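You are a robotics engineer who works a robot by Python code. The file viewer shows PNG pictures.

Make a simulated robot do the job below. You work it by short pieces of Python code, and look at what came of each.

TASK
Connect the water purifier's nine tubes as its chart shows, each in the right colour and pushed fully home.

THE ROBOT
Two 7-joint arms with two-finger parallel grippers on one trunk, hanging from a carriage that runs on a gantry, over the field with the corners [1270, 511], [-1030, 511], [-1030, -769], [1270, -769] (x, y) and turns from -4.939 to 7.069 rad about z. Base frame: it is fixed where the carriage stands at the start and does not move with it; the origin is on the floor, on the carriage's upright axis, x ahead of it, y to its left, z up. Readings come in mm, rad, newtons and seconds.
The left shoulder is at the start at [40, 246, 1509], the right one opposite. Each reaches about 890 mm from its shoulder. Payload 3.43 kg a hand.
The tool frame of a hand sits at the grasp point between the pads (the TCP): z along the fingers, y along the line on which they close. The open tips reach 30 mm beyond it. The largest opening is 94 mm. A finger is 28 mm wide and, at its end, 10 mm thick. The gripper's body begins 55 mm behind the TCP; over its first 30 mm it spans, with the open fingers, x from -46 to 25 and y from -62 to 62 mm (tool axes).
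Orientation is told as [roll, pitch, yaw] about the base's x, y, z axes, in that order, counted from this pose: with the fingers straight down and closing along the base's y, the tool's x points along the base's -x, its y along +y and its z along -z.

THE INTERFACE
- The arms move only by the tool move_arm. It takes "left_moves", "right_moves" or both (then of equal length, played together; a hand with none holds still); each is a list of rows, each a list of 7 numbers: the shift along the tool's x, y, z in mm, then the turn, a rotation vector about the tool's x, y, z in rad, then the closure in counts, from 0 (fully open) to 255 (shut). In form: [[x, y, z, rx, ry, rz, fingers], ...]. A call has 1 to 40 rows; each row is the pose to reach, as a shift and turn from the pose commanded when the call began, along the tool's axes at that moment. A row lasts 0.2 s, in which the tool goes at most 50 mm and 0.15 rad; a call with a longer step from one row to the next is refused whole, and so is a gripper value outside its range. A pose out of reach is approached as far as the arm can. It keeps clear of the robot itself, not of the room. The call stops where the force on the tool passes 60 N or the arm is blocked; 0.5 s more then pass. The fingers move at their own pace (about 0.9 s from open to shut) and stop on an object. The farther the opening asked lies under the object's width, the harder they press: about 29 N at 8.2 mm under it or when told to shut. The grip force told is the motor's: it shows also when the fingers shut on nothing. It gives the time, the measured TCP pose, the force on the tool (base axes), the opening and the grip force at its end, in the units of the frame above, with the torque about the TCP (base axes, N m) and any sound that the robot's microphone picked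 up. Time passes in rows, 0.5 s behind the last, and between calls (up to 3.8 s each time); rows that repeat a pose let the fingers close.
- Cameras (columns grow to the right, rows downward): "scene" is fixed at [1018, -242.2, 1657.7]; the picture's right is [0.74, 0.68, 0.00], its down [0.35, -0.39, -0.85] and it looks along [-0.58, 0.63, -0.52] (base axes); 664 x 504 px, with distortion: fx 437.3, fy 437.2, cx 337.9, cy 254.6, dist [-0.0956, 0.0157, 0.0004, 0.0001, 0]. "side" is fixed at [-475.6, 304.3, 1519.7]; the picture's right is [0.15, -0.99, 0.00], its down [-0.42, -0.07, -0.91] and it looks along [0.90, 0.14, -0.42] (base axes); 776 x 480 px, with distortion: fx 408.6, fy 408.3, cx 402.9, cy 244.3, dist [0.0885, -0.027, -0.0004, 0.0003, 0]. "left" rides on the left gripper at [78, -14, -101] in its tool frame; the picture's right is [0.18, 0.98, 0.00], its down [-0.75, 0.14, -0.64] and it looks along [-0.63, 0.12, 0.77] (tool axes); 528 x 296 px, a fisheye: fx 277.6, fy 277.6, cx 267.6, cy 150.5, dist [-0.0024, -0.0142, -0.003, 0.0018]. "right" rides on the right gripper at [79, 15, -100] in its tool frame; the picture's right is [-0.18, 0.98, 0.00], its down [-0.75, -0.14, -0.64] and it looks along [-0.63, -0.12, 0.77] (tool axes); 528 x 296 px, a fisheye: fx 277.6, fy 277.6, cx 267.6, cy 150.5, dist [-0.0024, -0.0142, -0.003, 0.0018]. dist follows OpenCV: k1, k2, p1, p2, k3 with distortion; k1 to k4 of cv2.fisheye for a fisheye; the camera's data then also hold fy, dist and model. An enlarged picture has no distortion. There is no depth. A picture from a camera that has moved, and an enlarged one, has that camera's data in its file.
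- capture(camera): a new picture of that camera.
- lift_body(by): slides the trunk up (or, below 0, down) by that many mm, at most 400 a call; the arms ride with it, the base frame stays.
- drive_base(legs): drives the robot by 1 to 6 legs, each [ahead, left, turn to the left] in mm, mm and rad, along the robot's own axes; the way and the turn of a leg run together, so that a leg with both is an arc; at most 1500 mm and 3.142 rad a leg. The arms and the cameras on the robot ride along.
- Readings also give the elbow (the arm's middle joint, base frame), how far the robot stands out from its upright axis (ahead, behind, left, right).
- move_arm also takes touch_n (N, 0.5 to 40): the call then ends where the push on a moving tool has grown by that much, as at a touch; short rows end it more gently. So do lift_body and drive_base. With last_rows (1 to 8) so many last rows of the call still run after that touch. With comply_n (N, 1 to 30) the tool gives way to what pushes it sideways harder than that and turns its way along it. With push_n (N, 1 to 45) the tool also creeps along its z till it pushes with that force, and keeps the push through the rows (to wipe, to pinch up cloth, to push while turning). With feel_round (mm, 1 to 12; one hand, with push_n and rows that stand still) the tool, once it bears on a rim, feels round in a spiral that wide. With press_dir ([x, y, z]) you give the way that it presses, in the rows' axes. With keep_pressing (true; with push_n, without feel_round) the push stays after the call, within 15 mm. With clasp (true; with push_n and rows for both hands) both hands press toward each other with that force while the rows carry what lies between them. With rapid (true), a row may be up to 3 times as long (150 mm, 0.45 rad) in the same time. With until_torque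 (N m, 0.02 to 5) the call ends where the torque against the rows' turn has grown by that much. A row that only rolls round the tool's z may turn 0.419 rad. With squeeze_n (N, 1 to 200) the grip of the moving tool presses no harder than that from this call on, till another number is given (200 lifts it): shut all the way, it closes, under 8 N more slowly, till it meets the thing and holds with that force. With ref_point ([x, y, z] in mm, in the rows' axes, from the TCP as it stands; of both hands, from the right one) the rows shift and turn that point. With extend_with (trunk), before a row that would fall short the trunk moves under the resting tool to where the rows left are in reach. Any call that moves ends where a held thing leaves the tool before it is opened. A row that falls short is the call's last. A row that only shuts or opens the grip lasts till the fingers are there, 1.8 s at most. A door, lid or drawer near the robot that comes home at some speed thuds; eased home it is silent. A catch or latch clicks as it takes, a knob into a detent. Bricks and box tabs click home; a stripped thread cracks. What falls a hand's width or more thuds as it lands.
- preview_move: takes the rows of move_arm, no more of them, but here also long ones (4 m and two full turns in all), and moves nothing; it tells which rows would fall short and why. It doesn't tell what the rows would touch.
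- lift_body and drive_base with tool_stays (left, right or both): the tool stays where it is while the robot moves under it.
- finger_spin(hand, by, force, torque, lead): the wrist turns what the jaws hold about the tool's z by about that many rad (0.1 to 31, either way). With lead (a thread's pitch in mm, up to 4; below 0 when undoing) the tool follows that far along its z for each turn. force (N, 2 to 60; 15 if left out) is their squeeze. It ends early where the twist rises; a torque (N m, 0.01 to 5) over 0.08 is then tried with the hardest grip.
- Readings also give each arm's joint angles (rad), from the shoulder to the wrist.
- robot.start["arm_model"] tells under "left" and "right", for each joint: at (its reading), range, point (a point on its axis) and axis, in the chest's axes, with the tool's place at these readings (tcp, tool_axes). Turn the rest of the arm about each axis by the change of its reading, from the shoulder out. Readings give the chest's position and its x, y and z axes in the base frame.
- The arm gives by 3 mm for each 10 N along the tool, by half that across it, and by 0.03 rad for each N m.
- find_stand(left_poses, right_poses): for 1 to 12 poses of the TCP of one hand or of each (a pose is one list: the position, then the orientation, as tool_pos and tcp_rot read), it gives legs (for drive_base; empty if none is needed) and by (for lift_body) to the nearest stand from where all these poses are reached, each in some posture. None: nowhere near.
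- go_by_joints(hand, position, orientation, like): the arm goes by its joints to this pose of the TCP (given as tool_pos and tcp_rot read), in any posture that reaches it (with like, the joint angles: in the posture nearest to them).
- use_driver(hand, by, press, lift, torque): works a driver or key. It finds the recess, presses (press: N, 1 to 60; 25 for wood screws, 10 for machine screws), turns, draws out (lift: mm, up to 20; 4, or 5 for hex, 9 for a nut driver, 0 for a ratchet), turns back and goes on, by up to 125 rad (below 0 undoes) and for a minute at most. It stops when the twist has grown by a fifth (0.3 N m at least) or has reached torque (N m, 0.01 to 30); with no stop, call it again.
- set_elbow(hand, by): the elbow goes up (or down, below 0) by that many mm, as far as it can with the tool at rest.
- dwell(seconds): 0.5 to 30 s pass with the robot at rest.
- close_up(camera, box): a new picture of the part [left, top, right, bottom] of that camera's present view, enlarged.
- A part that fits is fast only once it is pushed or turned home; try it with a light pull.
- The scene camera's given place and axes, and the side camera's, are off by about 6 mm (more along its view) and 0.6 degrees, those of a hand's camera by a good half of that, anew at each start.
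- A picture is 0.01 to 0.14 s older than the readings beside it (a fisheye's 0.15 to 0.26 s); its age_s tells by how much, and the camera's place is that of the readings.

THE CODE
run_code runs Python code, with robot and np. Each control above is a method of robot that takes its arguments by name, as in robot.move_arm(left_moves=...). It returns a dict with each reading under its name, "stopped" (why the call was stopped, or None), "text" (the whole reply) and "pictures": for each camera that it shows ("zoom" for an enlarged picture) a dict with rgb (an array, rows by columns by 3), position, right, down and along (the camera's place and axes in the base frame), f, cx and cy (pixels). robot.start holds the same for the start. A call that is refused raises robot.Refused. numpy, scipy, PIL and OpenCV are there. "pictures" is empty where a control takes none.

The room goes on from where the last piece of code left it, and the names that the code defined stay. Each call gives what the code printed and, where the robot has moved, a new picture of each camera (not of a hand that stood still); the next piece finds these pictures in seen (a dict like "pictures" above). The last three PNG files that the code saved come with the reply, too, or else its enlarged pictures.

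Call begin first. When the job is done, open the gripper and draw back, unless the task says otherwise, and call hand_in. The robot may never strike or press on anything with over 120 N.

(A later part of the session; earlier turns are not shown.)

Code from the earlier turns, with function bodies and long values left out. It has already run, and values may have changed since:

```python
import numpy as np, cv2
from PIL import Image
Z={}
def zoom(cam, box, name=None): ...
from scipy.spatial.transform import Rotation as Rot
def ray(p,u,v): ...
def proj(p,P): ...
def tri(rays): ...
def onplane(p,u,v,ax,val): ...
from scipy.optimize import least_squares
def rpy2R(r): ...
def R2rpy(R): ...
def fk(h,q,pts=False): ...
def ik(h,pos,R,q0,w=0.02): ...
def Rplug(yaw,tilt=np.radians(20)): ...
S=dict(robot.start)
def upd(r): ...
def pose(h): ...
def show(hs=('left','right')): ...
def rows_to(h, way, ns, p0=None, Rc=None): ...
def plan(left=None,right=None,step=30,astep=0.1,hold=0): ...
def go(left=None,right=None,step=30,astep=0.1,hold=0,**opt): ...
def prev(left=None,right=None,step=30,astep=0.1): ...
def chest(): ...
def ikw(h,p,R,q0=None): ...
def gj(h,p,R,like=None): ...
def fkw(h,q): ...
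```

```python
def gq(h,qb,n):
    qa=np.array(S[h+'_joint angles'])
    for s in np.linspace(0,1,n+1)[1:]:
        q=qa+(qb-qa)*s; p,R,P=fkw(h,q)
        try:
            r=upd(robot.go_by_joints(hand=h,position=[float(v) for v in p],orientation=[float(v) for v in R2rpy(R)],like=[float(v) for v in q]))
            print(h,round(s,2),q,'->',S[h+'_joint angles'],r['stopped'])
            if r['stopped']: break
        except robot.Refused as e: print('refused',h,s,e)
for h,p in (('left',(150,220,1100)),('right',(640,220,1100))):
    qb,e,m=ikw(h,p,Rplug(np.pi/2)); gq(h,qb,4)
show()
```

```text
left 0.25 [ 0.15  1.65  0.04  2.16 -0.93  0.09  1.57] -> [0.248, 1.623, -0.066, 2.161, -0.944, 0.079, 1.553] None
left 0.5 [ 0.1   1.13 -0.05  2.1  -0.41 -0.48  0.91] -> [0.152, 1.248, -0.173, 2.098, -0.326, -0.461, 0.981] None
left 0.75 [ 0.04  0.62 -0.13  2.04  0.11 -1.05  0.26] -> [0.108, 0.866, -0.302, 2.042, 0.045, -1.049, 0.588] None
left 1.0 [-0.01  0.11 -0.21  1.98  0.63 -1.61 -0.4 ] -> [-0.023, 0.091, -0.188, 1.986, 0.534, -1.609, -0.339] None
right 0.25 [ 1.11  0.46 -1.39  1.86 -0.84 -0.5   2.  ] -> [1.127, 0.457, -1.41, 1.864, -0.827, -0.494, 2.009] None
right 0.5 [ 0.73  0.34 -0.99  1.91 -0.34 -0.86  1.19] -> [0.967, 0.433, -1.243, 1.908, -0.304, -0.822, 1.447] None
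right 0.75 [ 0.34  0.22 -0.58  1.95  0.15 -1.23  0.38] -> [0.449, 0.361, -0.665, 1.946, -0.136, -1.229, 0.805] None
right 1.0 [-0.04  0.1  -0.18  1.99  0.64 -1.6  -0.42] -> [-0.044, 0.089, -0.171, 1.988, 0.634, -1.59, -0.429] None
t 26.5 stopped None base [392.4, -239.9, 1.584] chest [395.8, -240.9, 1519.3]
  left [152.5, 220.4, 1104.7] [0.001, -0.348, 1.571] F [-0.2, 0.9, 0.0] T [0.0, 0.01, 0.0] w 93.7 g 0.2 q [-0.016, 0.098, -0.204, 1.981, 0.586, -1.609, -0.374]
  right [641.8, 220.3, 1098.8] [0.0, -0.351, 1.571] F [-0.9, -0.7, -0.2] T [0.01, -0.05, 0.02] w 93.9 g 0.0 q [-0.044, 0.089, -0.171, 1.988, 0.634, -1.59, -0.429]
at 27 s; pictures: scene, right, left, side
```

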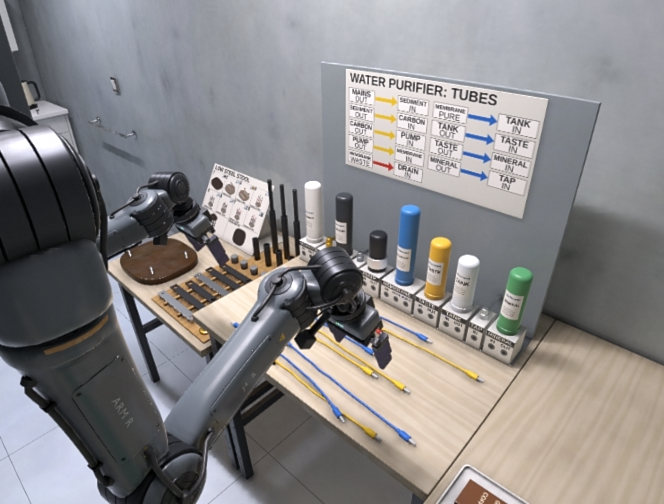

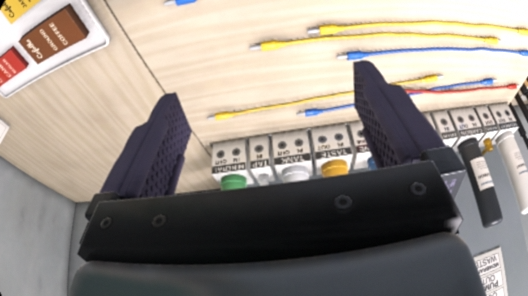

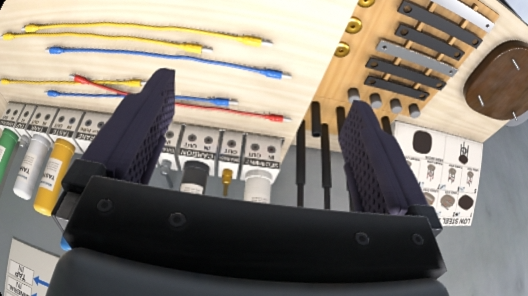

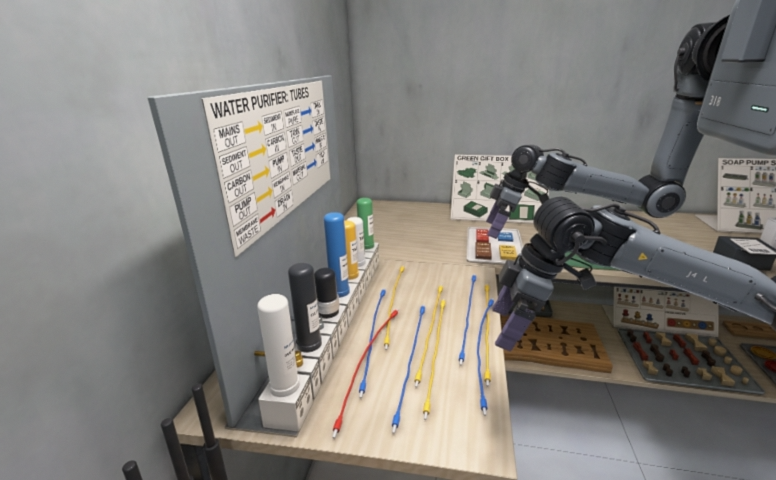

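```python
p=zoom('side',[460,230,620,360],'f1')
r=upd(robot.drive_base(legs=[[250,0,-0.012]])); 
go(left=((200,470,960),Rplug(np.pi/2)),right=((620,470,960),Rplug(np.pi/2)),hold=2); show()
zoom('left',[0,0,528,296],'l1'); zoom('right',[0,0,528,296],'r1')
print({k:v for k,v in Z['l1'].items() if k!='rgb'})
```

```text
t 30.5 stopped None base [392.1, 10.6, 1.575] chest [392.6, 8.6, 1521.1]
  left [200.6, 468.8, 960.1] [0.0, -0.349, 1.567] F [-0.3, 0.5, 0.0] T [0.03, 0.01, 0.02] w 93.7 g 0.1 q [-0.087, -0.152, -0.091, 1.618, 0.442, -1.155, -0.394]
  right [620.4, 469.8, 960.0] [0.001, -0.349, 1.566] F [0.4, 0.3, 0.5] T [0.03, -0.01, 0.01] w 93.9 g 0.0 q [-0.077, -0.204, 0.061, 1.628, 0.41, -1.155, -0.517]
{'position': array([ 212.8,  360.4, 1030.1]), 'right': array([-0.98, -0.17, -0.06]), 'down': array([-0.14,  0.49,  0.86]), 'along': array([-0.12,  0.85, -0.51]), 'f': 123.1, 'cx': 263.8, 'cy': 263.8, 'age_s': 0.192}
at 30 s; pictures: scene, right, left, side, f1.png, l1.png, r1.png
```

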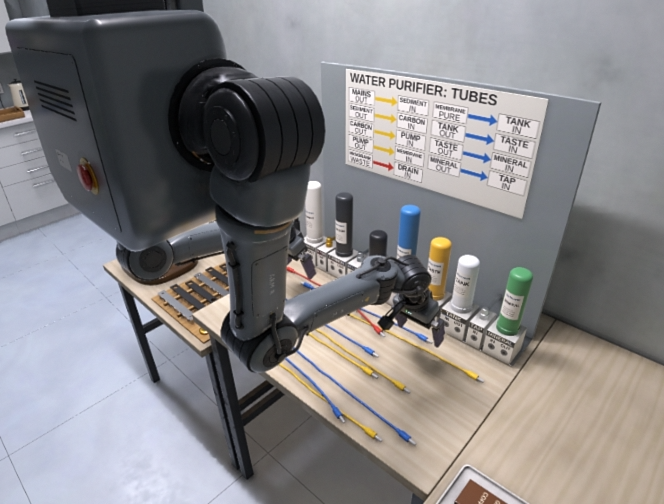

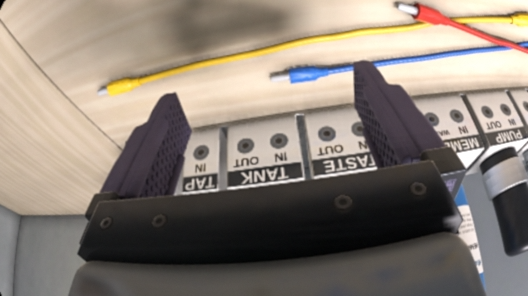

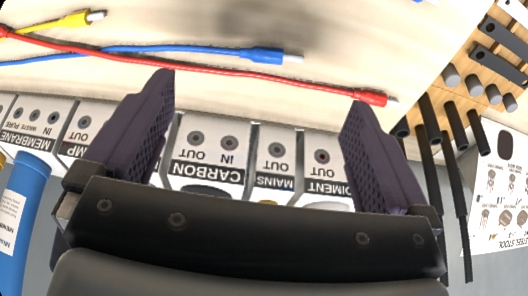

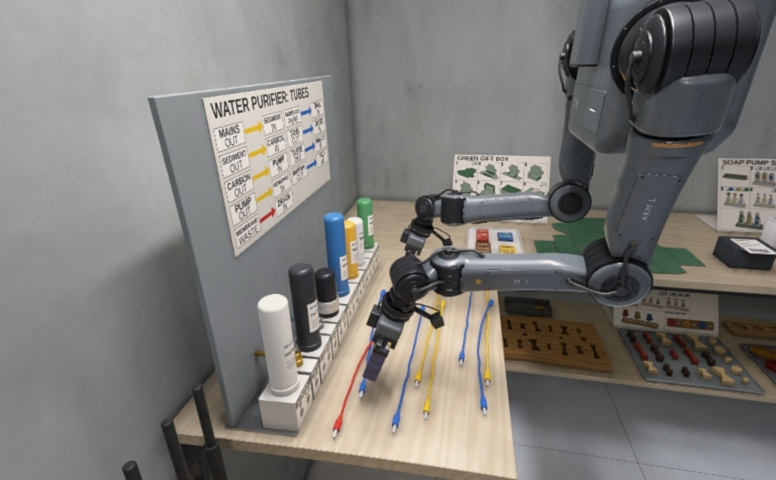

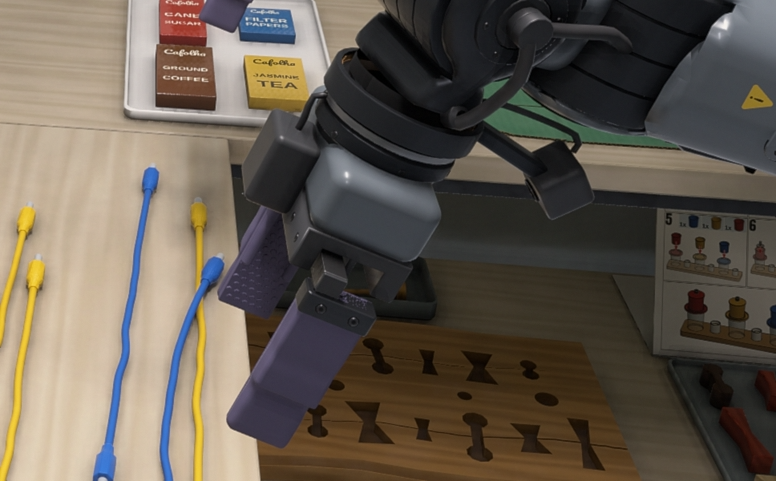

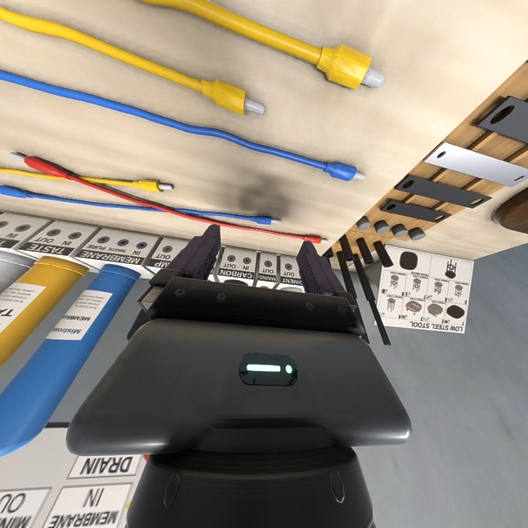

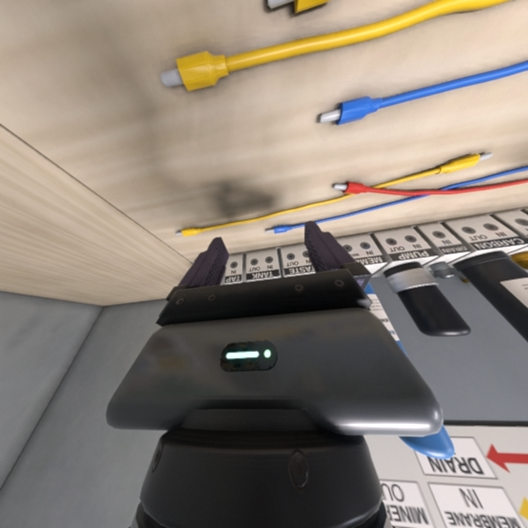

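```python
def showimg(p,name,flip=True,scale=1):
    im=p['rgb']
    if flip: im=im[::-1,::-1]
    im=Image.fromarray(np.ascontiguousarray(im))
    if scale!=1: im=im.resize((int(im.width*scale),int(im.height*scale)),Image.LANCZOS)
    im.save(name+'.png')
zoom('left',[170,95,290,215],'l1'); zoom('left',[215,10,315,100],'l2'); zoom('right',[170,60,370,200],'r1')
for k in ['l1','l2','r1']: print({a:b for a,b in Z[k].items() if a!='rgb'},Z[k]['rgb'].shape)
print(Z['l1']['right'].tolist())
```

```text
{'position': array([ 212.8,  360.4, 1030.1]), 'right': array([-0.98, -0.17, -0.06]), 'down': array([-0.14,  0.49,  0.86]), 'along': array([-0.12,  0.85, -0.51]), 'f': 1149.7, 'cx': 431.5, 'cy': 243.1, 'age_s': 0.192} (528, 528, 3)
{'position': array([ 212.8,  360.4, 1030.1]), 'right': array([-0.98, -0.17, -0.06]), 'down': array([-0.14,  0.49,  0.86]), 'along': array([-0.12,  0.85, -0.51]), 'f': 1317.0, 'cx': 277.9, 'cy': 755.9, 'age_s': 0.192} (528, 528, 3)
{'position': array([ 607.9,  361.2, 1027.1]), 'right': array([-0.98,  0.17,  0.06]), 'down': array([0.14, 0.49, 0.86]), 'along': array([ 0.12,  0.85, -0.51]), 'f': 672.8, 'cx': 256.8, 'cy': 319.8, 'age_s': 0.179} (528, 528, 3)
[-0.9832, -0.1711, -0.0628]
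at 30 s; pictures: l1.png, l2.png, r1.png
```

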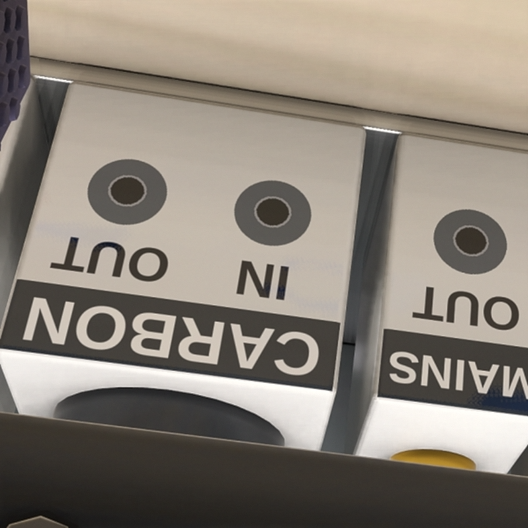

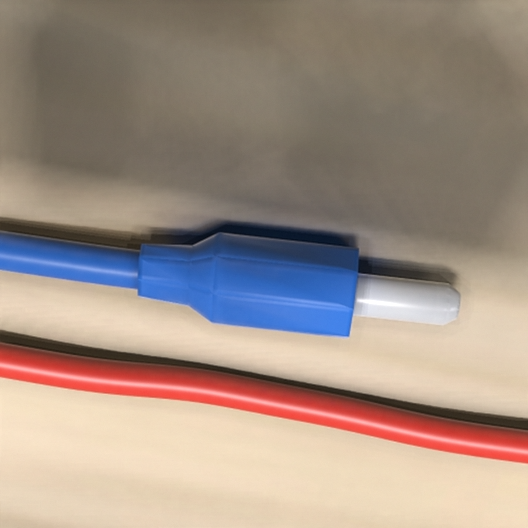

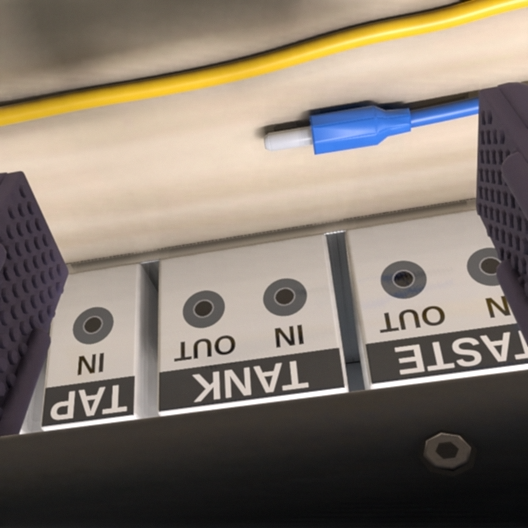

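```python
NAMES=['SED_IN','SED_OUT','MAINS','CARB_IN','CARB_OUT','DRAIN','PUMP_IN','PUMP_OUT','MEM_IN','WASTE','PURE','TASTE_IN','TASTE_OUT','TANK_IN','TANK_OUT','TAP','MIN_IN','MIN_OUT']
print(onplane(Z['l1'],127,191,1,600),onplane(Z['l1'],273,213,1,600),onplane(Z['l1'],470,241,1,600))
print(onplane(Z['r1'],92,325,1,600),onplane(Z['r1'],203,308,1,600),onplane(Z['r1'],285,297,1,600),onplane(Z['r1'],403,278,1,600))
SURV=[]
def Rt(yaw,tilt,roll=0):
    R=Rplug(np.pi/2+yaw,tilt); f=np.array([np.cos(np.pi/2+yaw),np.sin(np.pi/2+yaw),0])
    return Rot.from_rotvec(f*roll).as_matrix()@R
def snap(h,box=(150,20,380,200)):
    p=zoom(h,list(box)); p=dict(p); p['tool']=pose(h); p['hand']=h; return p
seq=[((120,515,935,0,0.35,0),(760,515,935,0,0.35,0)),
     ((160,500,950,0.45,0.35,0),(720,500,950,-0.45,0.35,0)),
     ((160,500,950,-0.45,0.35,0),(720,500,950,0.45,0.35,0)),
     ((250,520,935,0,0.15,0),(630,520,935,0,0.15,0)),
     ((250,480,990,0,0.3,0.25),(630,480,990,0,0.3,-0.25)),
     ((250,500,935,0,0.6,-0.2),(630,500,935,0,0.6,0.2)),
     ((270,400,1000,0,0.35,0),(610,400,1000,0,0.35,0)),
     ((300,520,930,-0.2,0.35,0),(580,520,930,0.2,0.35,0)),
    ]
for a,b in seq:
    go(left=(a[:3],Rt(*a[3:])),right=(b[:3],Rt(*b[3:])),hold=3)
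    SURV+= [snap('left'),snap('right')]
show()
m=np.vstack([np.hstack([cv2.resize(SURV[i*4+j]['rgb'],(330,330)) for j in range(4)]) for i in range(4)])
Image.fromarray(m).save('m.png')
```

```text
[253.93 600.   885.49] [219.18 600.   885.77] [170.71 600.   885.69]
[713.74 600.   876.51] [664.08 600.   876.22] [628.7  600.   876.77] [579.43 600.   876.01]
!! off right [-0.5  3.   0.6] 0.005
!! off right [-0.2 -3.4  0.8] 0.007
t 45.0 stopped None base [392.1, 10.7, 1.575] chest [392.6, 8.6, 1520.8]
  left [298.8, 520.5, 929.9] [0.0, -0.35, 1.375] F [-0.9, -0.4, -1.3] T [0.0, 0.0, 0.03] w 93.7 g 0.0 q [0.113, -0.143, -0.26, 1.281, 0.262, -1.061, -0.194]
  right [580.5, 521.5, 927.5] [-0.006, -0.343, 1.771] F [0.6, -0.2, 0.8] T [0.0, -0.01, -0.01] w 93.9 g 0.0 q [0.079, -0.03, -0.08, 1.356, -0.023, -1.094, -0.096]
at 45 s; pictures: scene, right, left, side, m.png
```

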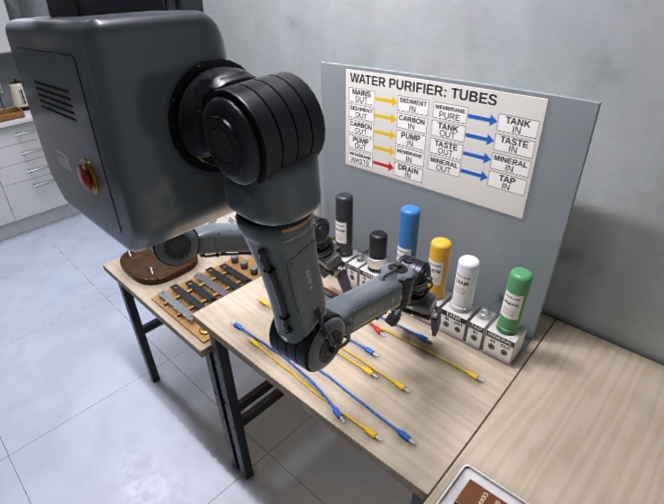

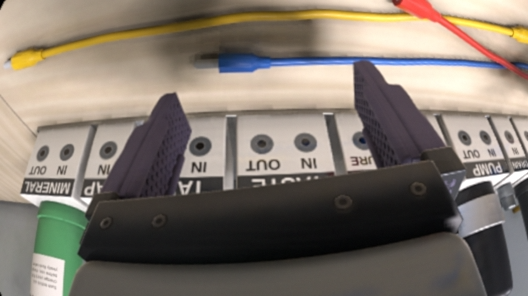

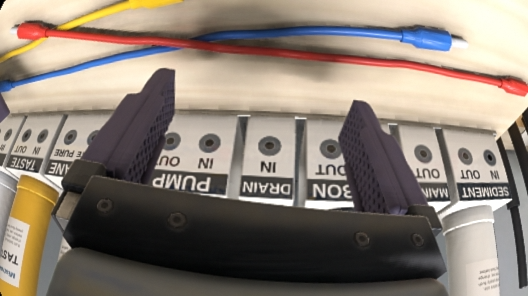

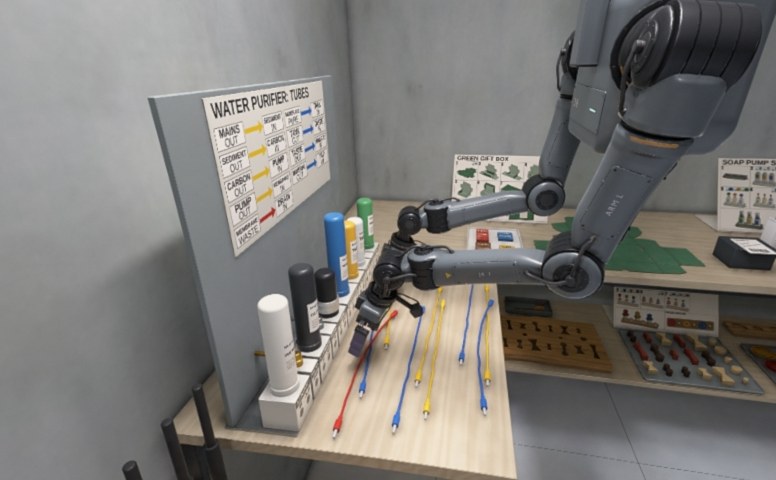

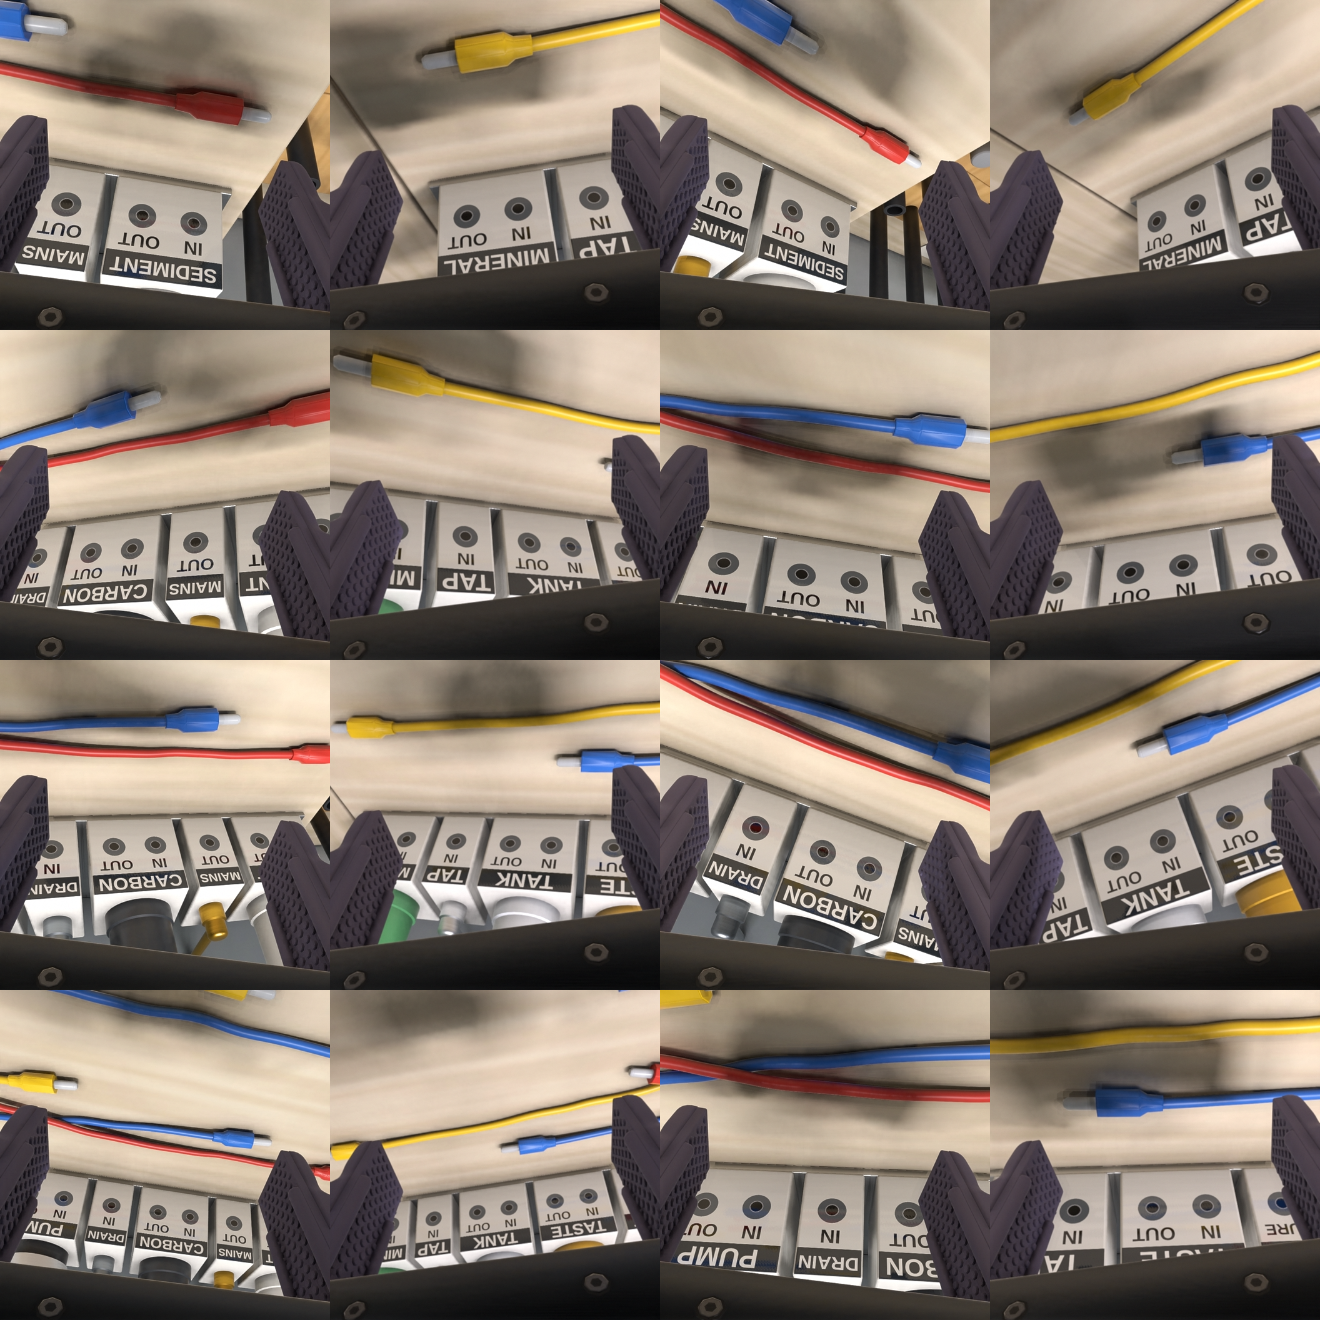

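```python
seq=[((420,520,935,0,0.35,0),(760,480,960,0.3,0.45,0.2)),
     ((470,500,945,-0.3,0.45,0.15),(780,520,930,0,0.25,-0.1)),
     ((130,480,960,-0.3,0.45,-0.2),(460,520,935,0,0.35,0)),
     ((100,520,930,0,0.25,0.1),(420,500,945,0.3,0.45,-0.15)),
    ]
for a,b in seq:
    go(left=(a[:3],Rt(*a[3:])),right=(b[:3],Rt(*b[3:])),hold=3)
    SURV+= [snap('left'),snap('right')]
xs=np.array([0,34,82,130,164,212,260,294,342,376,410,458,492,540,574,622,670,704.])
PORT={n:np.array([87+x,598+x*0.0,886.]) for n,x in zip(NAMES,xs)}
CAL={'left':np.zeros(6),'right':np.zeros(6)}
def corr(p,c=None):
    c=CAL[p['hand']] if c is None else c
    C=np.stack([p['right'],p['down'],p['along']],1); q=dict(p)
    q['position']=p['position']+C@c[:3]; C=C@Rot.from_rotvec(c[3:6]).as_matrix()
    q['right'],q['down'],q['along']=C.T
    return q
def rays(p,uv):
    uv=np.asarray(uv,float)
    d=((uv[:,0]-p['cx'])/p['f'])[:,None]*p['right']+((uv[:,1]-p['cy'])/p['f'])[:,None]*p['down']+p['along']
    return d/np.linalg.norm(d,axis=1,keepdims=True)
def find_rings(p,yface=598):
    q=corr(p); g=cv2.cvtColor(p['rgb'],cv2.COLOR_RGB2GRAY)
    U=3; G=cv2.resize(g,None,fx=U,fy=U,interpolation=cv2.INTER_CUBIC); G=cv2.GaussianBlur(G,(0,0),1.5)
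    out=[]
    for th in (110,125,140,95):
        cs,_=cv2.findContours((G<th).astype(np.uint8),cv2.RETR_LIST,cv2.CHAIN_APPROX_NONE)
        for c in cs:
            if len(c)<100 or len(c)>1500: continue
            uv=(c[:,0]+0.5)/U-0.5; d=rays(q,uv)
            if (d[:,1]<0.1).any(): continue
            P=q['position']+d*((yface-q['position'][1])/d[:,1])[:,None]
            A=np.c_[2*P[:,0],2*P[:,2],np.ones(len(P))]; s=np.linalg.lstsq(A,P[:,0]**2+P[:,2]**2,rcond=None)[0]
            r=np.sqrt(s[2]+s[0]**2+s[1]**2); res=np.hypot(P[:,0]-s[0],P[:,2]-s[1])-r
            if 8<r<10.5 and res.std()<0.3:
                ctr=np.array([s[0],yface,s[1]])
                n=min(NAMES,key=lambda n:np.linalg.norm(PORT[n]-ctr))
                if np.linalg.norm(PORT[n]-ctr)<16 and n not in [o[0] for o in out]:
                    out.append((n,proj(q,ctr)[0],r,ctr))
    return out
OBS=[]
for i,p in enumerate(SURV):
    o=find_rings(p); print(i,p['hand'],[(a[0],round(a[2],1),np.round(a[3][[0,2]]-PORT[a[0]][[0,2]],1).tolist()) for a in o])
    OBS+=[(i,a[0],a[1]) for a in o]
```

```text
!! off left [-1.4 -2.9  0.6] 0.003
0 left [('SED_IN', np.float64(8.7), [4.2, 1.9]), ('SED_OUT', np.float64(8.7), [4.0, 1.9]), ('MAINS', np.float64(8.7), [3.9, 1.8])]
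1 right [('MIN_OUT', np.float64(8.8), [1.9, -5.8]), ('MIN_IN', np.float64(8.8), [1.5, -5.8]), ('TAP', np.float64(8.8), [1.2, -5.8])]
2 left [('SED_IN', np.float64(8.6), [6.6, 4.2]), ('SED_OUT', np.float64(8.5), [6.2, 4.1]), ('MAINS', np.float64(8.6), [5.7, 4.1])]
3 right [('MIN_OUT', np.float64(8.7), [0.7, -6.2]), ('MIN_IN', np.float64(8.8), [0.2, -6.0]), ('TAP', np.float64(8.8), [-0.3, -5.8])]
4 left [('CARB_OUT', np.float64(8.7), [2.8, 0.4]), ('CARB_IN', np.float64(8.7), [2.4, 0.5]), ('MAINS', np.float64(8.8), [2.1, 0.7])]
5 right [('TANK_IN', np.float64(8.6), [3.6, -7.6]), ('TANK_OUT', np.float64(8.7), [4.1, -7.6]), ('TAP', np.float64(8.8), [4.8, -7.5])]
6 left [('CARB_IN', np.float64(8.7), [2.6, 4.8]), ('CARB_OUT', np.float64(8.7), [2.2, 4.6]), ('DRAIN', np.float64(8.7), [1.8, 4.5])]
7 right [('TANK_OUT', np.float64(8.8), [0.5, -5.0]), ('TANK_IN', np.float64(8.8), [-0.0, -4.9]), ('TASTE_OUT', np.float64(8.7), [-0.6, -4.8])]
8 left [('CARB_OUT', np.float64(8.7), [3.3, -1.1]), ('CARB_IN', np.float64(8.7), [2.9, -1.0]), ('MAINS', np.float64(8.6), [2.5, -0.9]), ('SED_OUT', np.float64(8.6), [1.9, -0.8])]
9 right [('TANK_IN', np.float64(8.7), [1.7, -9.8]), ('TANK_OUT', np.float64(8.7), [2.6, -10.0]), ('TAP', np.float64(8.7), [3.8, -10.2]), ('MIN_IN', np.float64(8.7), [4.9, -10.4])]
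10 left [('CARB_IN', np.float64(8.7), [2.2, 1.4]), ('CARB_OUT', np.float64(8.7), [2.4, 1.2]), ('DRAIN', np.float64(8.7), [2.6, 0.9])]
11 right [('TANK_OUT', np.float64(8.8), [-0.7, -8.5]), ('TANK_IN', np.float64(8.8), [-1.1, -8.5]), ('TASTE_OUT', np.float64(8.7), [-1.7, -8.5])]
12 left [('MAINS', np.float64(8.6), [2.9, 0.9]), ('CARB_IN', np.float64(8.6), [2.8, 0.7]), ('CARB_OUT', np.float64(8.6), [2.9, 0.6]), ('DRAIN', np.float64(8.6), [3.0, 0.4]), ('PUMP_IN', np.float64(8.6), [3.1, 0.2])]
13 right [('TAP', np.float64(8.5), [1.8, -7.4]), ('TANK_OUT', np.float64(8.5), [1.2, -7.2]), ('TANK_IN', np.float64(8.5), [0.7, -7.1]), ('TASTE_OUT', np.float64(8.5), [0.3, -7.0]), ('TASTE_IN', np.float64(8.5), [-0.1, -7.0])]
14 left [('DRAIN', np.float64(8.9), [3.0, 1.4]), ('PUMP_IN', np.float64(8.9), [3.1, 1.2])]
15 right [('TANK_IN', np.float64(8.9), [3.7, -7.6]), ('TASTE_OUT', np.float64(8.8), [2.7, -7.6]), ('TASTE_IN', np.float64(8.8), [1.9, -7.7])]
16 left [('PUMP_OUT', np.float64(8.7), [6.0, 3.8]), ('MEM_IN', np.float64(8.7), [5.7, 3.7]), ('WASTE', np.float64(8.8), [5.4, 3.6])]
17 right [('MIN_IN', np.float64(8.7), [0.9, -6.5]), ('TAP', np.float64(8.7), [0.4, -6.7]), ('TANK_OUT', np.float64(8.6), [-0.3, -6.8]), ('TANK_IN', np.float64(8.6), [-0.8, -6.9])]
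18 left [('TASTE_IN', np.float64(8.6), [2.3, 1.3]), ('PURE', np.float64(8.7), [2.1, 1.4]), ('WASTE', np.float64(8.7), [2.0, 1.5]), ('MEM_IN', np.float64(8.7), [1.9, 1.6])]
19 right [('MIN_OUT', np.float64(8.9), [2.3, -6.6]), ('MIN_IN', np.float64(8.9), [1.6, -6.5])]
20 left [('SED_OUT', np.float64(8.8), [-0.0, 1.9]), ('MAINS', np.float64(8.8), [0.3, 1.6]), ('CARB_IN', np.float64(8.8), [0.6, 1.3]), ('CARB_OUT', np.float64(8.7), [0.9, 1.1])]
21 right [('PURE', np.float64(8.8), [1.8, -7.6]), ('WASTE', np.float64(8.8), [1.2, -7.5]), ('MEM_IN', np.float64(8.8), [0.6, -7.5])]
22 left [('SED_IN', np.float64(8.8), [3.7, 2.9]), ('SED_OUT', np.float64(8.8), [3.6, 2.7])]
23 right [('PUMP_IN', np.float64(8.6), [3.4, -6.1]), ('PUMP_OUT', np.float64(8.6), [3.7, -6.1]), ('MEM_IN', np.float64(8.6), [4.1, -6.1]), ('WASTE', np.float64(8.7), [4.2, -6.1])]
at 54 s; pictures: scene, right, left, side, 071_zoom.png, 073_zoom.png, 074_zoom.png
```

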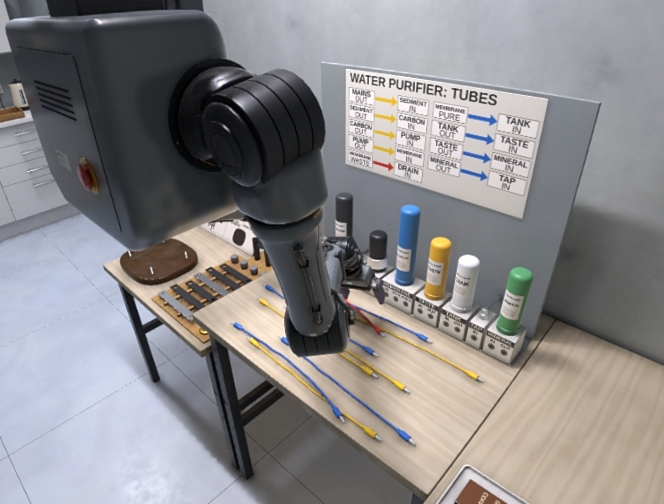

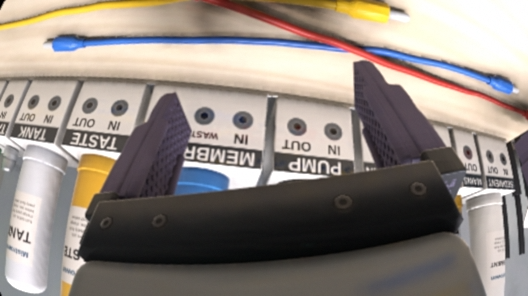

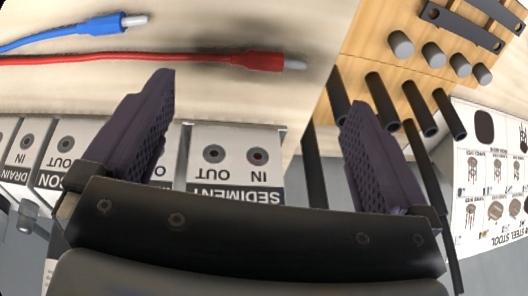

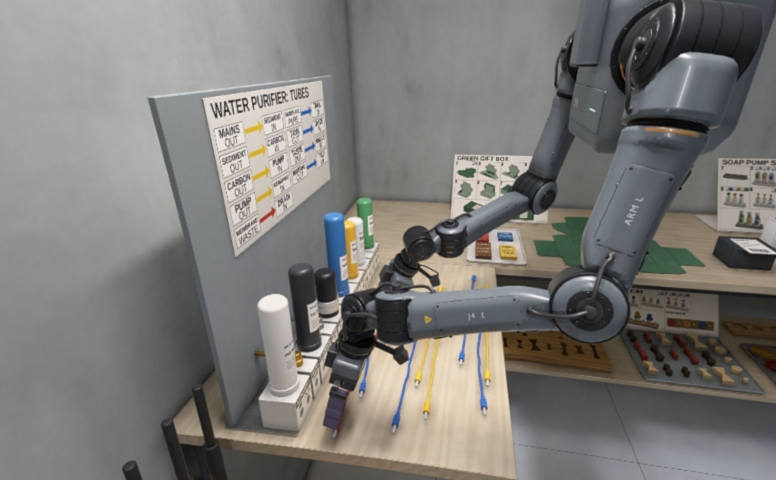

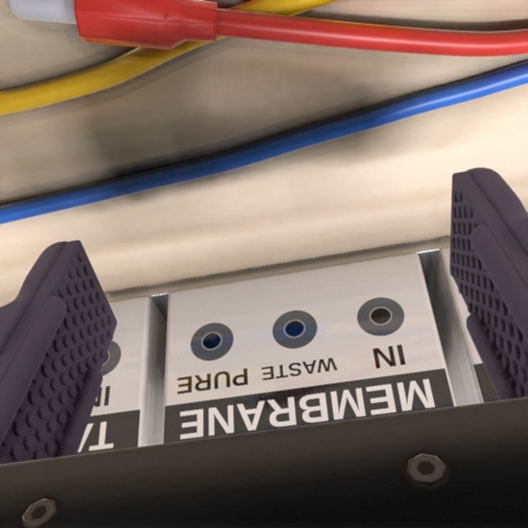

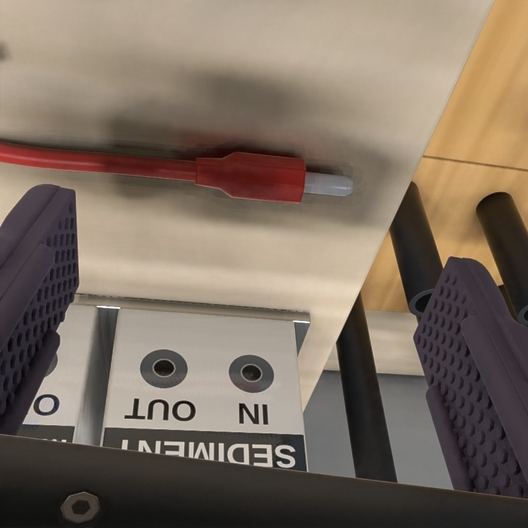

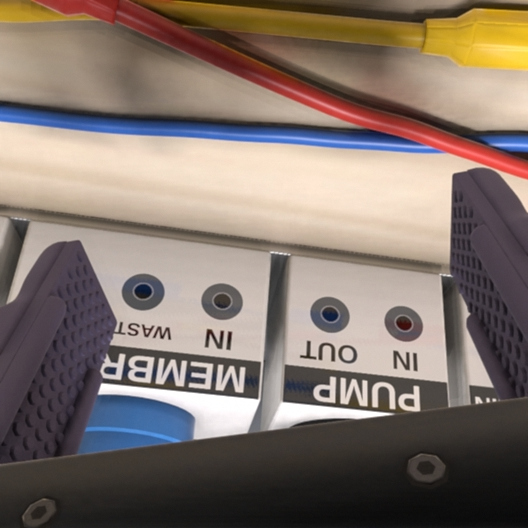

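```python
def ports_from(v):
    u=np.array([np.cos(v[3]),np.sin(v[3]),0]); return {n:v[:3]+u*x*(1+v[4]) for n,x in zip(NAMES,xs)}
def ba(st=0.6,sr=0.002):
    N=len(SURV)
    def f(v):
        P=ports_from(v[:5]); c={'left':v[5:11],'right':v[11:17]}; nz=v[17:].reshape(N,6)
        Q=[corr(p,c[p['hand']]+nz[i]*np.r_[[st]*3,[sr]*3]) for i,p in enumerate(SURV)]
        r=[(proj(Q[i],P[n])[0]-uv)/0.3 for i,n,uv in OBS]
        pr=np.r_[[3]*3,[0.007]*3]
        return np.r_[np.concatenate(r),nz.ravel(),v[5:11]/pr,v[11:17]/pr,v[4]/0.003]
    s=least_squares(f,np.r_[89,602,883,0,0,np.zeros(12+6*N)],x_scale=np.r_[1,1,1,.002,.002,[1,1,1,.003,.003,.003]*2,np.ones(6*N)])
    cov=np.linalg.inv(s.jac.T@s.jac)
    return s,np.sqrt(np.diag(cov))
s,sd=ba()
np.set_printoptions(precision=4)
print(s.x[:5],sd[:5]); print(s.x[5:11],sd[5:11]); print(s.x[11:17],sd[11:17])
print('px rms',s.fun[:2*len(OBS)].std()*0.3,'nz',s.x[17:].reshape(-1,6).std(0))
np.set_printoptions(precision=2)
print(s.x[17:].reshape(-1,6))
```

```text
[ 86.9244 602.3794 884.6746   0.0005   0.0023] [0.8231 0.8137 0.9368 0.0013 0.0012]
[ 3.0812 -1.8542  5.3681 -0.0061 -0.002  -0.0037] [1.0829 1.1036 0.7457 0.003  0.0027 0.0011]
[ 1.0565  5.1279  4.1506 -0.008   0.0008 -0.0005] [1.0797 1.1011 0.7464 0.003  0.0027 0.0011]
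px rms 0.07827587974911852 nz [0.8636 0.7728 0.5821 0.6662 0.6526 0.2502]
[[ 0.94  0.47 -0.89 -0.36  0.61  0.26]
 [-0.02 -0.85 -1.14  0.72  0.08  0.39]
 [ 0.62 -0.51  0.45  0.54  0.49 -0.11]
 [ 0.97 -0.92 -0.34  0.78  0.82 -0.02]
 [ 0.74  0.7   0.06 -0.47  0.65  0.39]
 [ 0.91  0.71  0.51 -0.55  0.62 -0.13]
 [-1.32 -0.97 -0.34  0.69 -0.99  0.11]
 [-1.4  -0.96 -0.53  0.64 -0.96 -0.3 ]
 [-0.44  1.43  1.   -1.42 -0.67 -0.38]
 [-0.6   1.49  0.67 -1.53 -0.45 -0.14]
 [-0.53 -0.05  0.05  0.05 -0.37 -0.47]
 [-0.49  1.15  0.36 -0.93 -0.4   0.17]
 [-0.31  0.35 -0.57 -0.39 -0.3  -0.34]
 [-0.32 -0.51  0.23  0.57 -0.32 -0.43]
 [ 0.2   0.59 -0.14 -0.42  0.11  0.03]
 [ 0.55  0.86  1.17 -0.63  0.41  0.13]
 [ 2.14 -0.97 -0.37  0.69  1.56  0.27]
 [-1.13 -0.49 -0.33  0.39 -0.98  0.27]
 [-0.92 -0.57  0.2   0.48 -0.68  0.29]
 [ 0.09  0.12  0.36 -0.09  0.06 -0.04]
 [-1.   -0.31  0.94  0.15 -0.57 -0.15]
 [ 0.52  0.46 -0.02 -0.33  0.4   0.06]
 [ 0.09 -0.27 -0.04  0.2   0.07 -0.06]
 [ 1.   -0.7  -0.67  0.63  0.75  0.02]]
at 54 s; pictures: none, as the robot has not moved
```

```python
PORT=ports_from(s.x[:5]); CAL={'left':s.x[5:11].copy(),'right':s.x[11:17].copy()}
go(left=((130,400,960),Rplug(np.pi/2),200),right=((700,400,960),Rplug(np.pi/2),200))
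r=upd(robot.lift_body(by=-40)); show()
prev(left=((100,300,900),Rplug(np.pi)),right=((750,400,900),Rplug(0)))
go(left=((100,300,900),Rplug(np.pi)),right=((750,400,900),Rplug(0)),hold=2); show()
```

```text
!! off right [ 2.3 -1.7  2.1] 0.003
t 57.8 stopped None base [392.1, 10.7, 1.575] chest [392.3, 7.8, 1481.8]
  left [131.5, 400.8, 919.3] [-0.003, -0.346, 1.569] F [-0.5, -0.5, 0.1] T [0.01, 0.0, 0.0] w 19.9 g 0.0 q [-0.258, 0.307, -0.112, 1.803, -0.442, -1.119, 0.668]
  right [701.4, 399.7, 920.8] [-0.002, -0.35, 1.566] F [0.3, 0.7, 0.2] T [0.0, 0.0, 0.02] w 20.3 g 0.0 q [-0.281, -0.033, 0.25, 1.806, -0.3, -1.168, 0.063]
every row is in reach
t 61.7 stopped None base [392.1, 10.6, 1.575] chest [391.8, 8.3, 1479.7]
  left [101.1, 299.6, 901.5] [0.0, -0.353, -3.141] F [-0.3, -0.2, 0.6] T [0.02, -0.03, 0.01] w 19.9 g 0.0 q [-0.18, 0.501, -0.684, 1.792, 0.843, -1.574, 1.485]
  right [749.9, 398.7, 900.9] [-0.004, -0.354, 0.0] F [0.4, -0.4, 0.1] T [0.03, 0.01, -0.01] w 20.3 g 0.1 q [0.005, 0.232, -0.337, 1.468, 1.114, -1.449, 0.799]
at 62 s; pictures: scene, right, left, side
```

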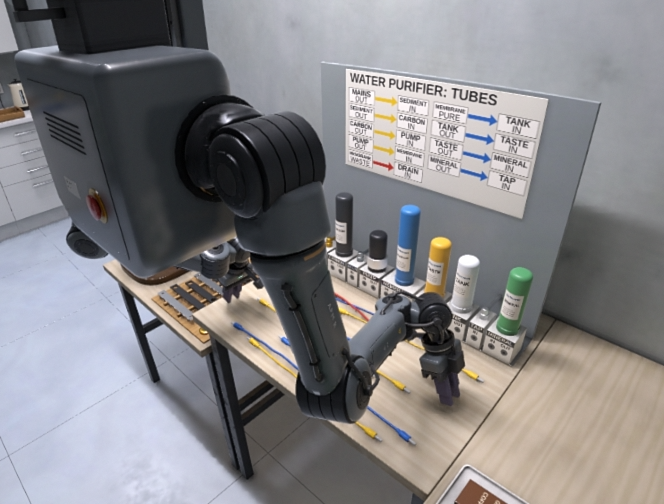

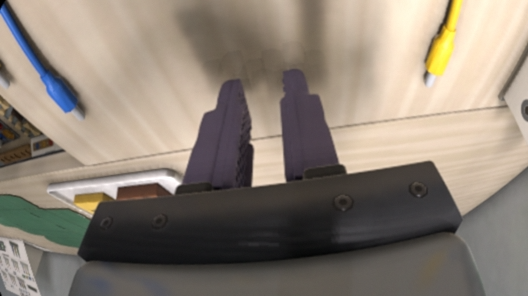

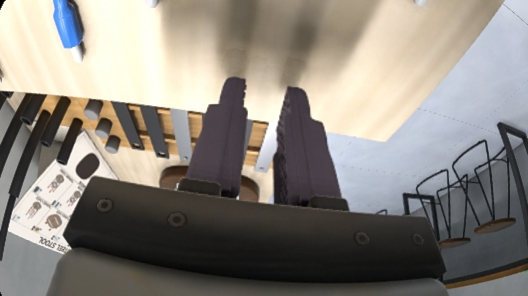

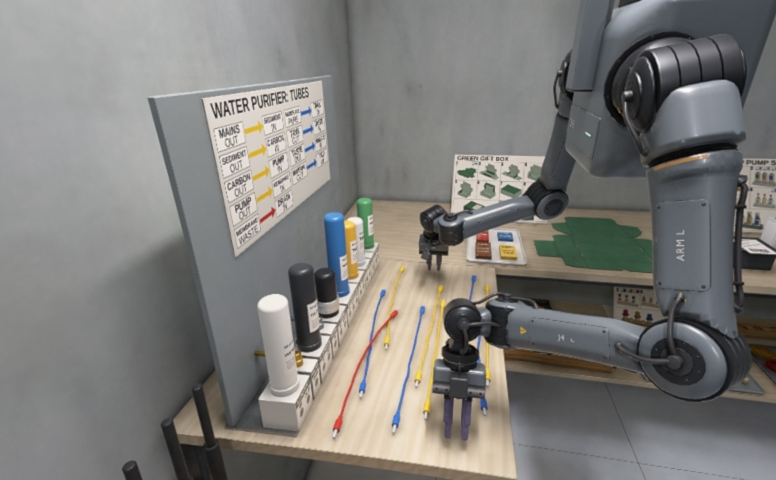

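```python
TOUCH={}
for h in ('left','right'):
    p,R=pose(h); R=Rplug(np.pi if h=='left' else 0)
    go(**{h:((p[0],p[1],888),R)})
    r=go(**{h:((p[0],p[1],866),R)},step=1.0,touch_n=3); show([h])
    TOUCH[h]=(pose(h)[0][2],S[h+'_ft_force'][2])
    go(**{h:((p[0],p[1],900),R)})
print(TOUCH, S['left_elbow'],S['right_elbow'])
```

```text
!! off left [ 0.1  0.7 16.8] 0.005
STOPPED stopped in row 7 (left hand): the force on the tool changed by as much as was asked; the commanded pose now lies on the row's line, as far along as the tool got
t 64.2 stopped stopped in row 7 (left hand): the force on the tool changed by as much as was asked; the commanded pose now lies on the row's line, as far along as the tool got base [392.1, 10.7, 1.575] chest [391.8, 8.5, 1479.7]
  left [101.2, 300.3, 882.8] [-0.003, -0.346, -3.137] F [-0.1, -0.6, 0.2] T [0.0, 0.01, 0.0] w 19.9 g 0.3 q [-0.208, 0.435, -0.621, 1.731, 0.82, -1.504, 1.447]
!! off right [ 0.8  1.7 16.4] 0.006
STOPPED stopped in row 8 (right hand): the force on the tool changed by as much as was asked; the commanded pose now lies on the row's line, as far along as the tool got
t 67.9 stopped stopped in row 8 (right hand): the force on the tool changed by as much as was asked; the commanded pose now lies on the row's line, as far along as the tool got base [392.1, 10.7, 1.575] chest [391.8, 8.5, 1479.7]
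  right [750.8, 400.6, 882.4] [0.002, -0.344, 0.001] F [0.0, -0.2, 1.0] T [0.01, -0.03, -0.02] w 20.3 g 0.0 q [-0.005, 0.159, -0.246, 1.421, 1.031, -1.356, 0.803]
{'left': (np.float64(882.8), 0.2), 'right': (np.float64(882.4), 1.0)} [3.0, 14.4, 1173.7] [709.1, 76.9, 1146.3]
at 69 s; pictures: scene, side
```

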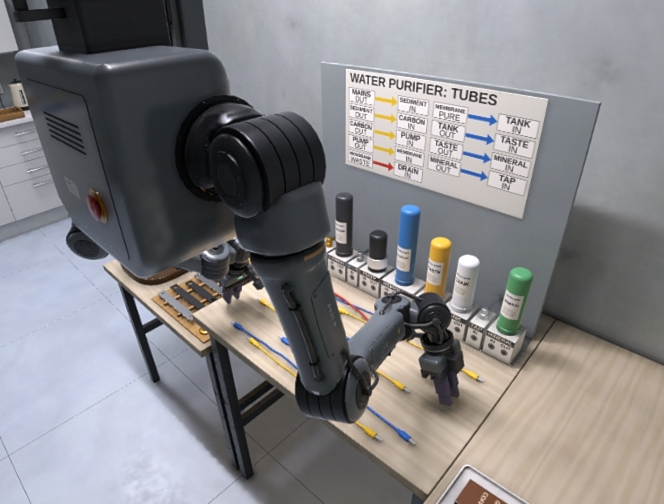

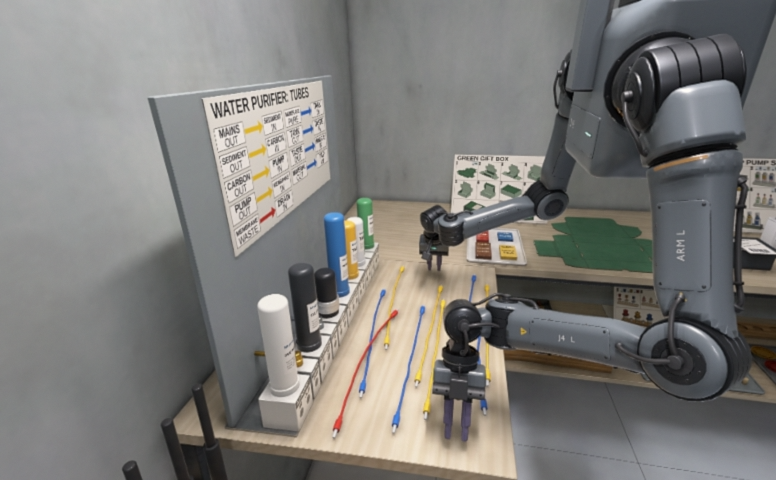

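```python
p=Z['s1']
print('block top', onplane(p,367,322,2,930),onplane(p,209,299,2,930),onplane(p,428,201,2,930))
print('collar', onplane(p,383,240,2,936),onplane(p,255,245,2,936))
print('body', onplane(p,376,205,2,950),onplane(p,250,205,2,950))
p=Z['z3']
print('min top',onplane(p,531,360,2,930),onplane(p,578,292,2,930),onplane(p,404,300,2,930))
p=Z['z2']
print('mem top',onplane(p,594,385,2,930),onplane(p,658,322,2,930),onplane(p,455,318,2,930))
go(left=((110,440,930),Rplug(np.pi,0.28),150),right=((500,440,930),Rplug(0,0.28),150))
zoom('side',[250,200,450,400],'s2'); zoom('left',[60,0,330,200],'l1'); zoom('right',[230,0,500,200],'r1'); show()
```

```text
block top [ 58.77 589.29 930.  ] [ 60.5  660.79 930.  ] [131.32 589.59 930.  ]
collar [ 98.99 597.58 936.  ] [ 87.47 651.77 936.  ]
body [104.84 601.58 950.  ] [ 96.29 656.23 950.  ]
min top [813.57 619.78 930.  ] [810.21 693.74 930.  ] [738.53 618.51 930.  ]
mem top [512.81 613.69 930.  ] [504.92 696.67 930.  ] [407.25 613.04 930.  ]
t 70.9 stopped None base [392.1, 10.6, 1.575] chest [391.9, 8.3, 1479.3]
  left [110.7, 439.7, 930.5] [0.004, -0.279, -3.139] F [0.2, 0.2, -0.1] T [0.0, 0.01, -0.03] w 38.5 g 0.1 q [0.101, 0.278, -0.482, 1.532, 0.705, -1.637, 1.318]
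  right [501.2, 441.9, 929.3] [0.001, -0.288, -0.003] F [0.2, 0.0, -0.5] T [0.0, -0.02, -0.01] w 38.9 g 0.1 q [0.358, 0.065, -0.974, 1.241, 1.192, -1.733, 1.269]
at 71 s; pictures: scene, right, left, side, s2.png, l1.png, r1.png
```

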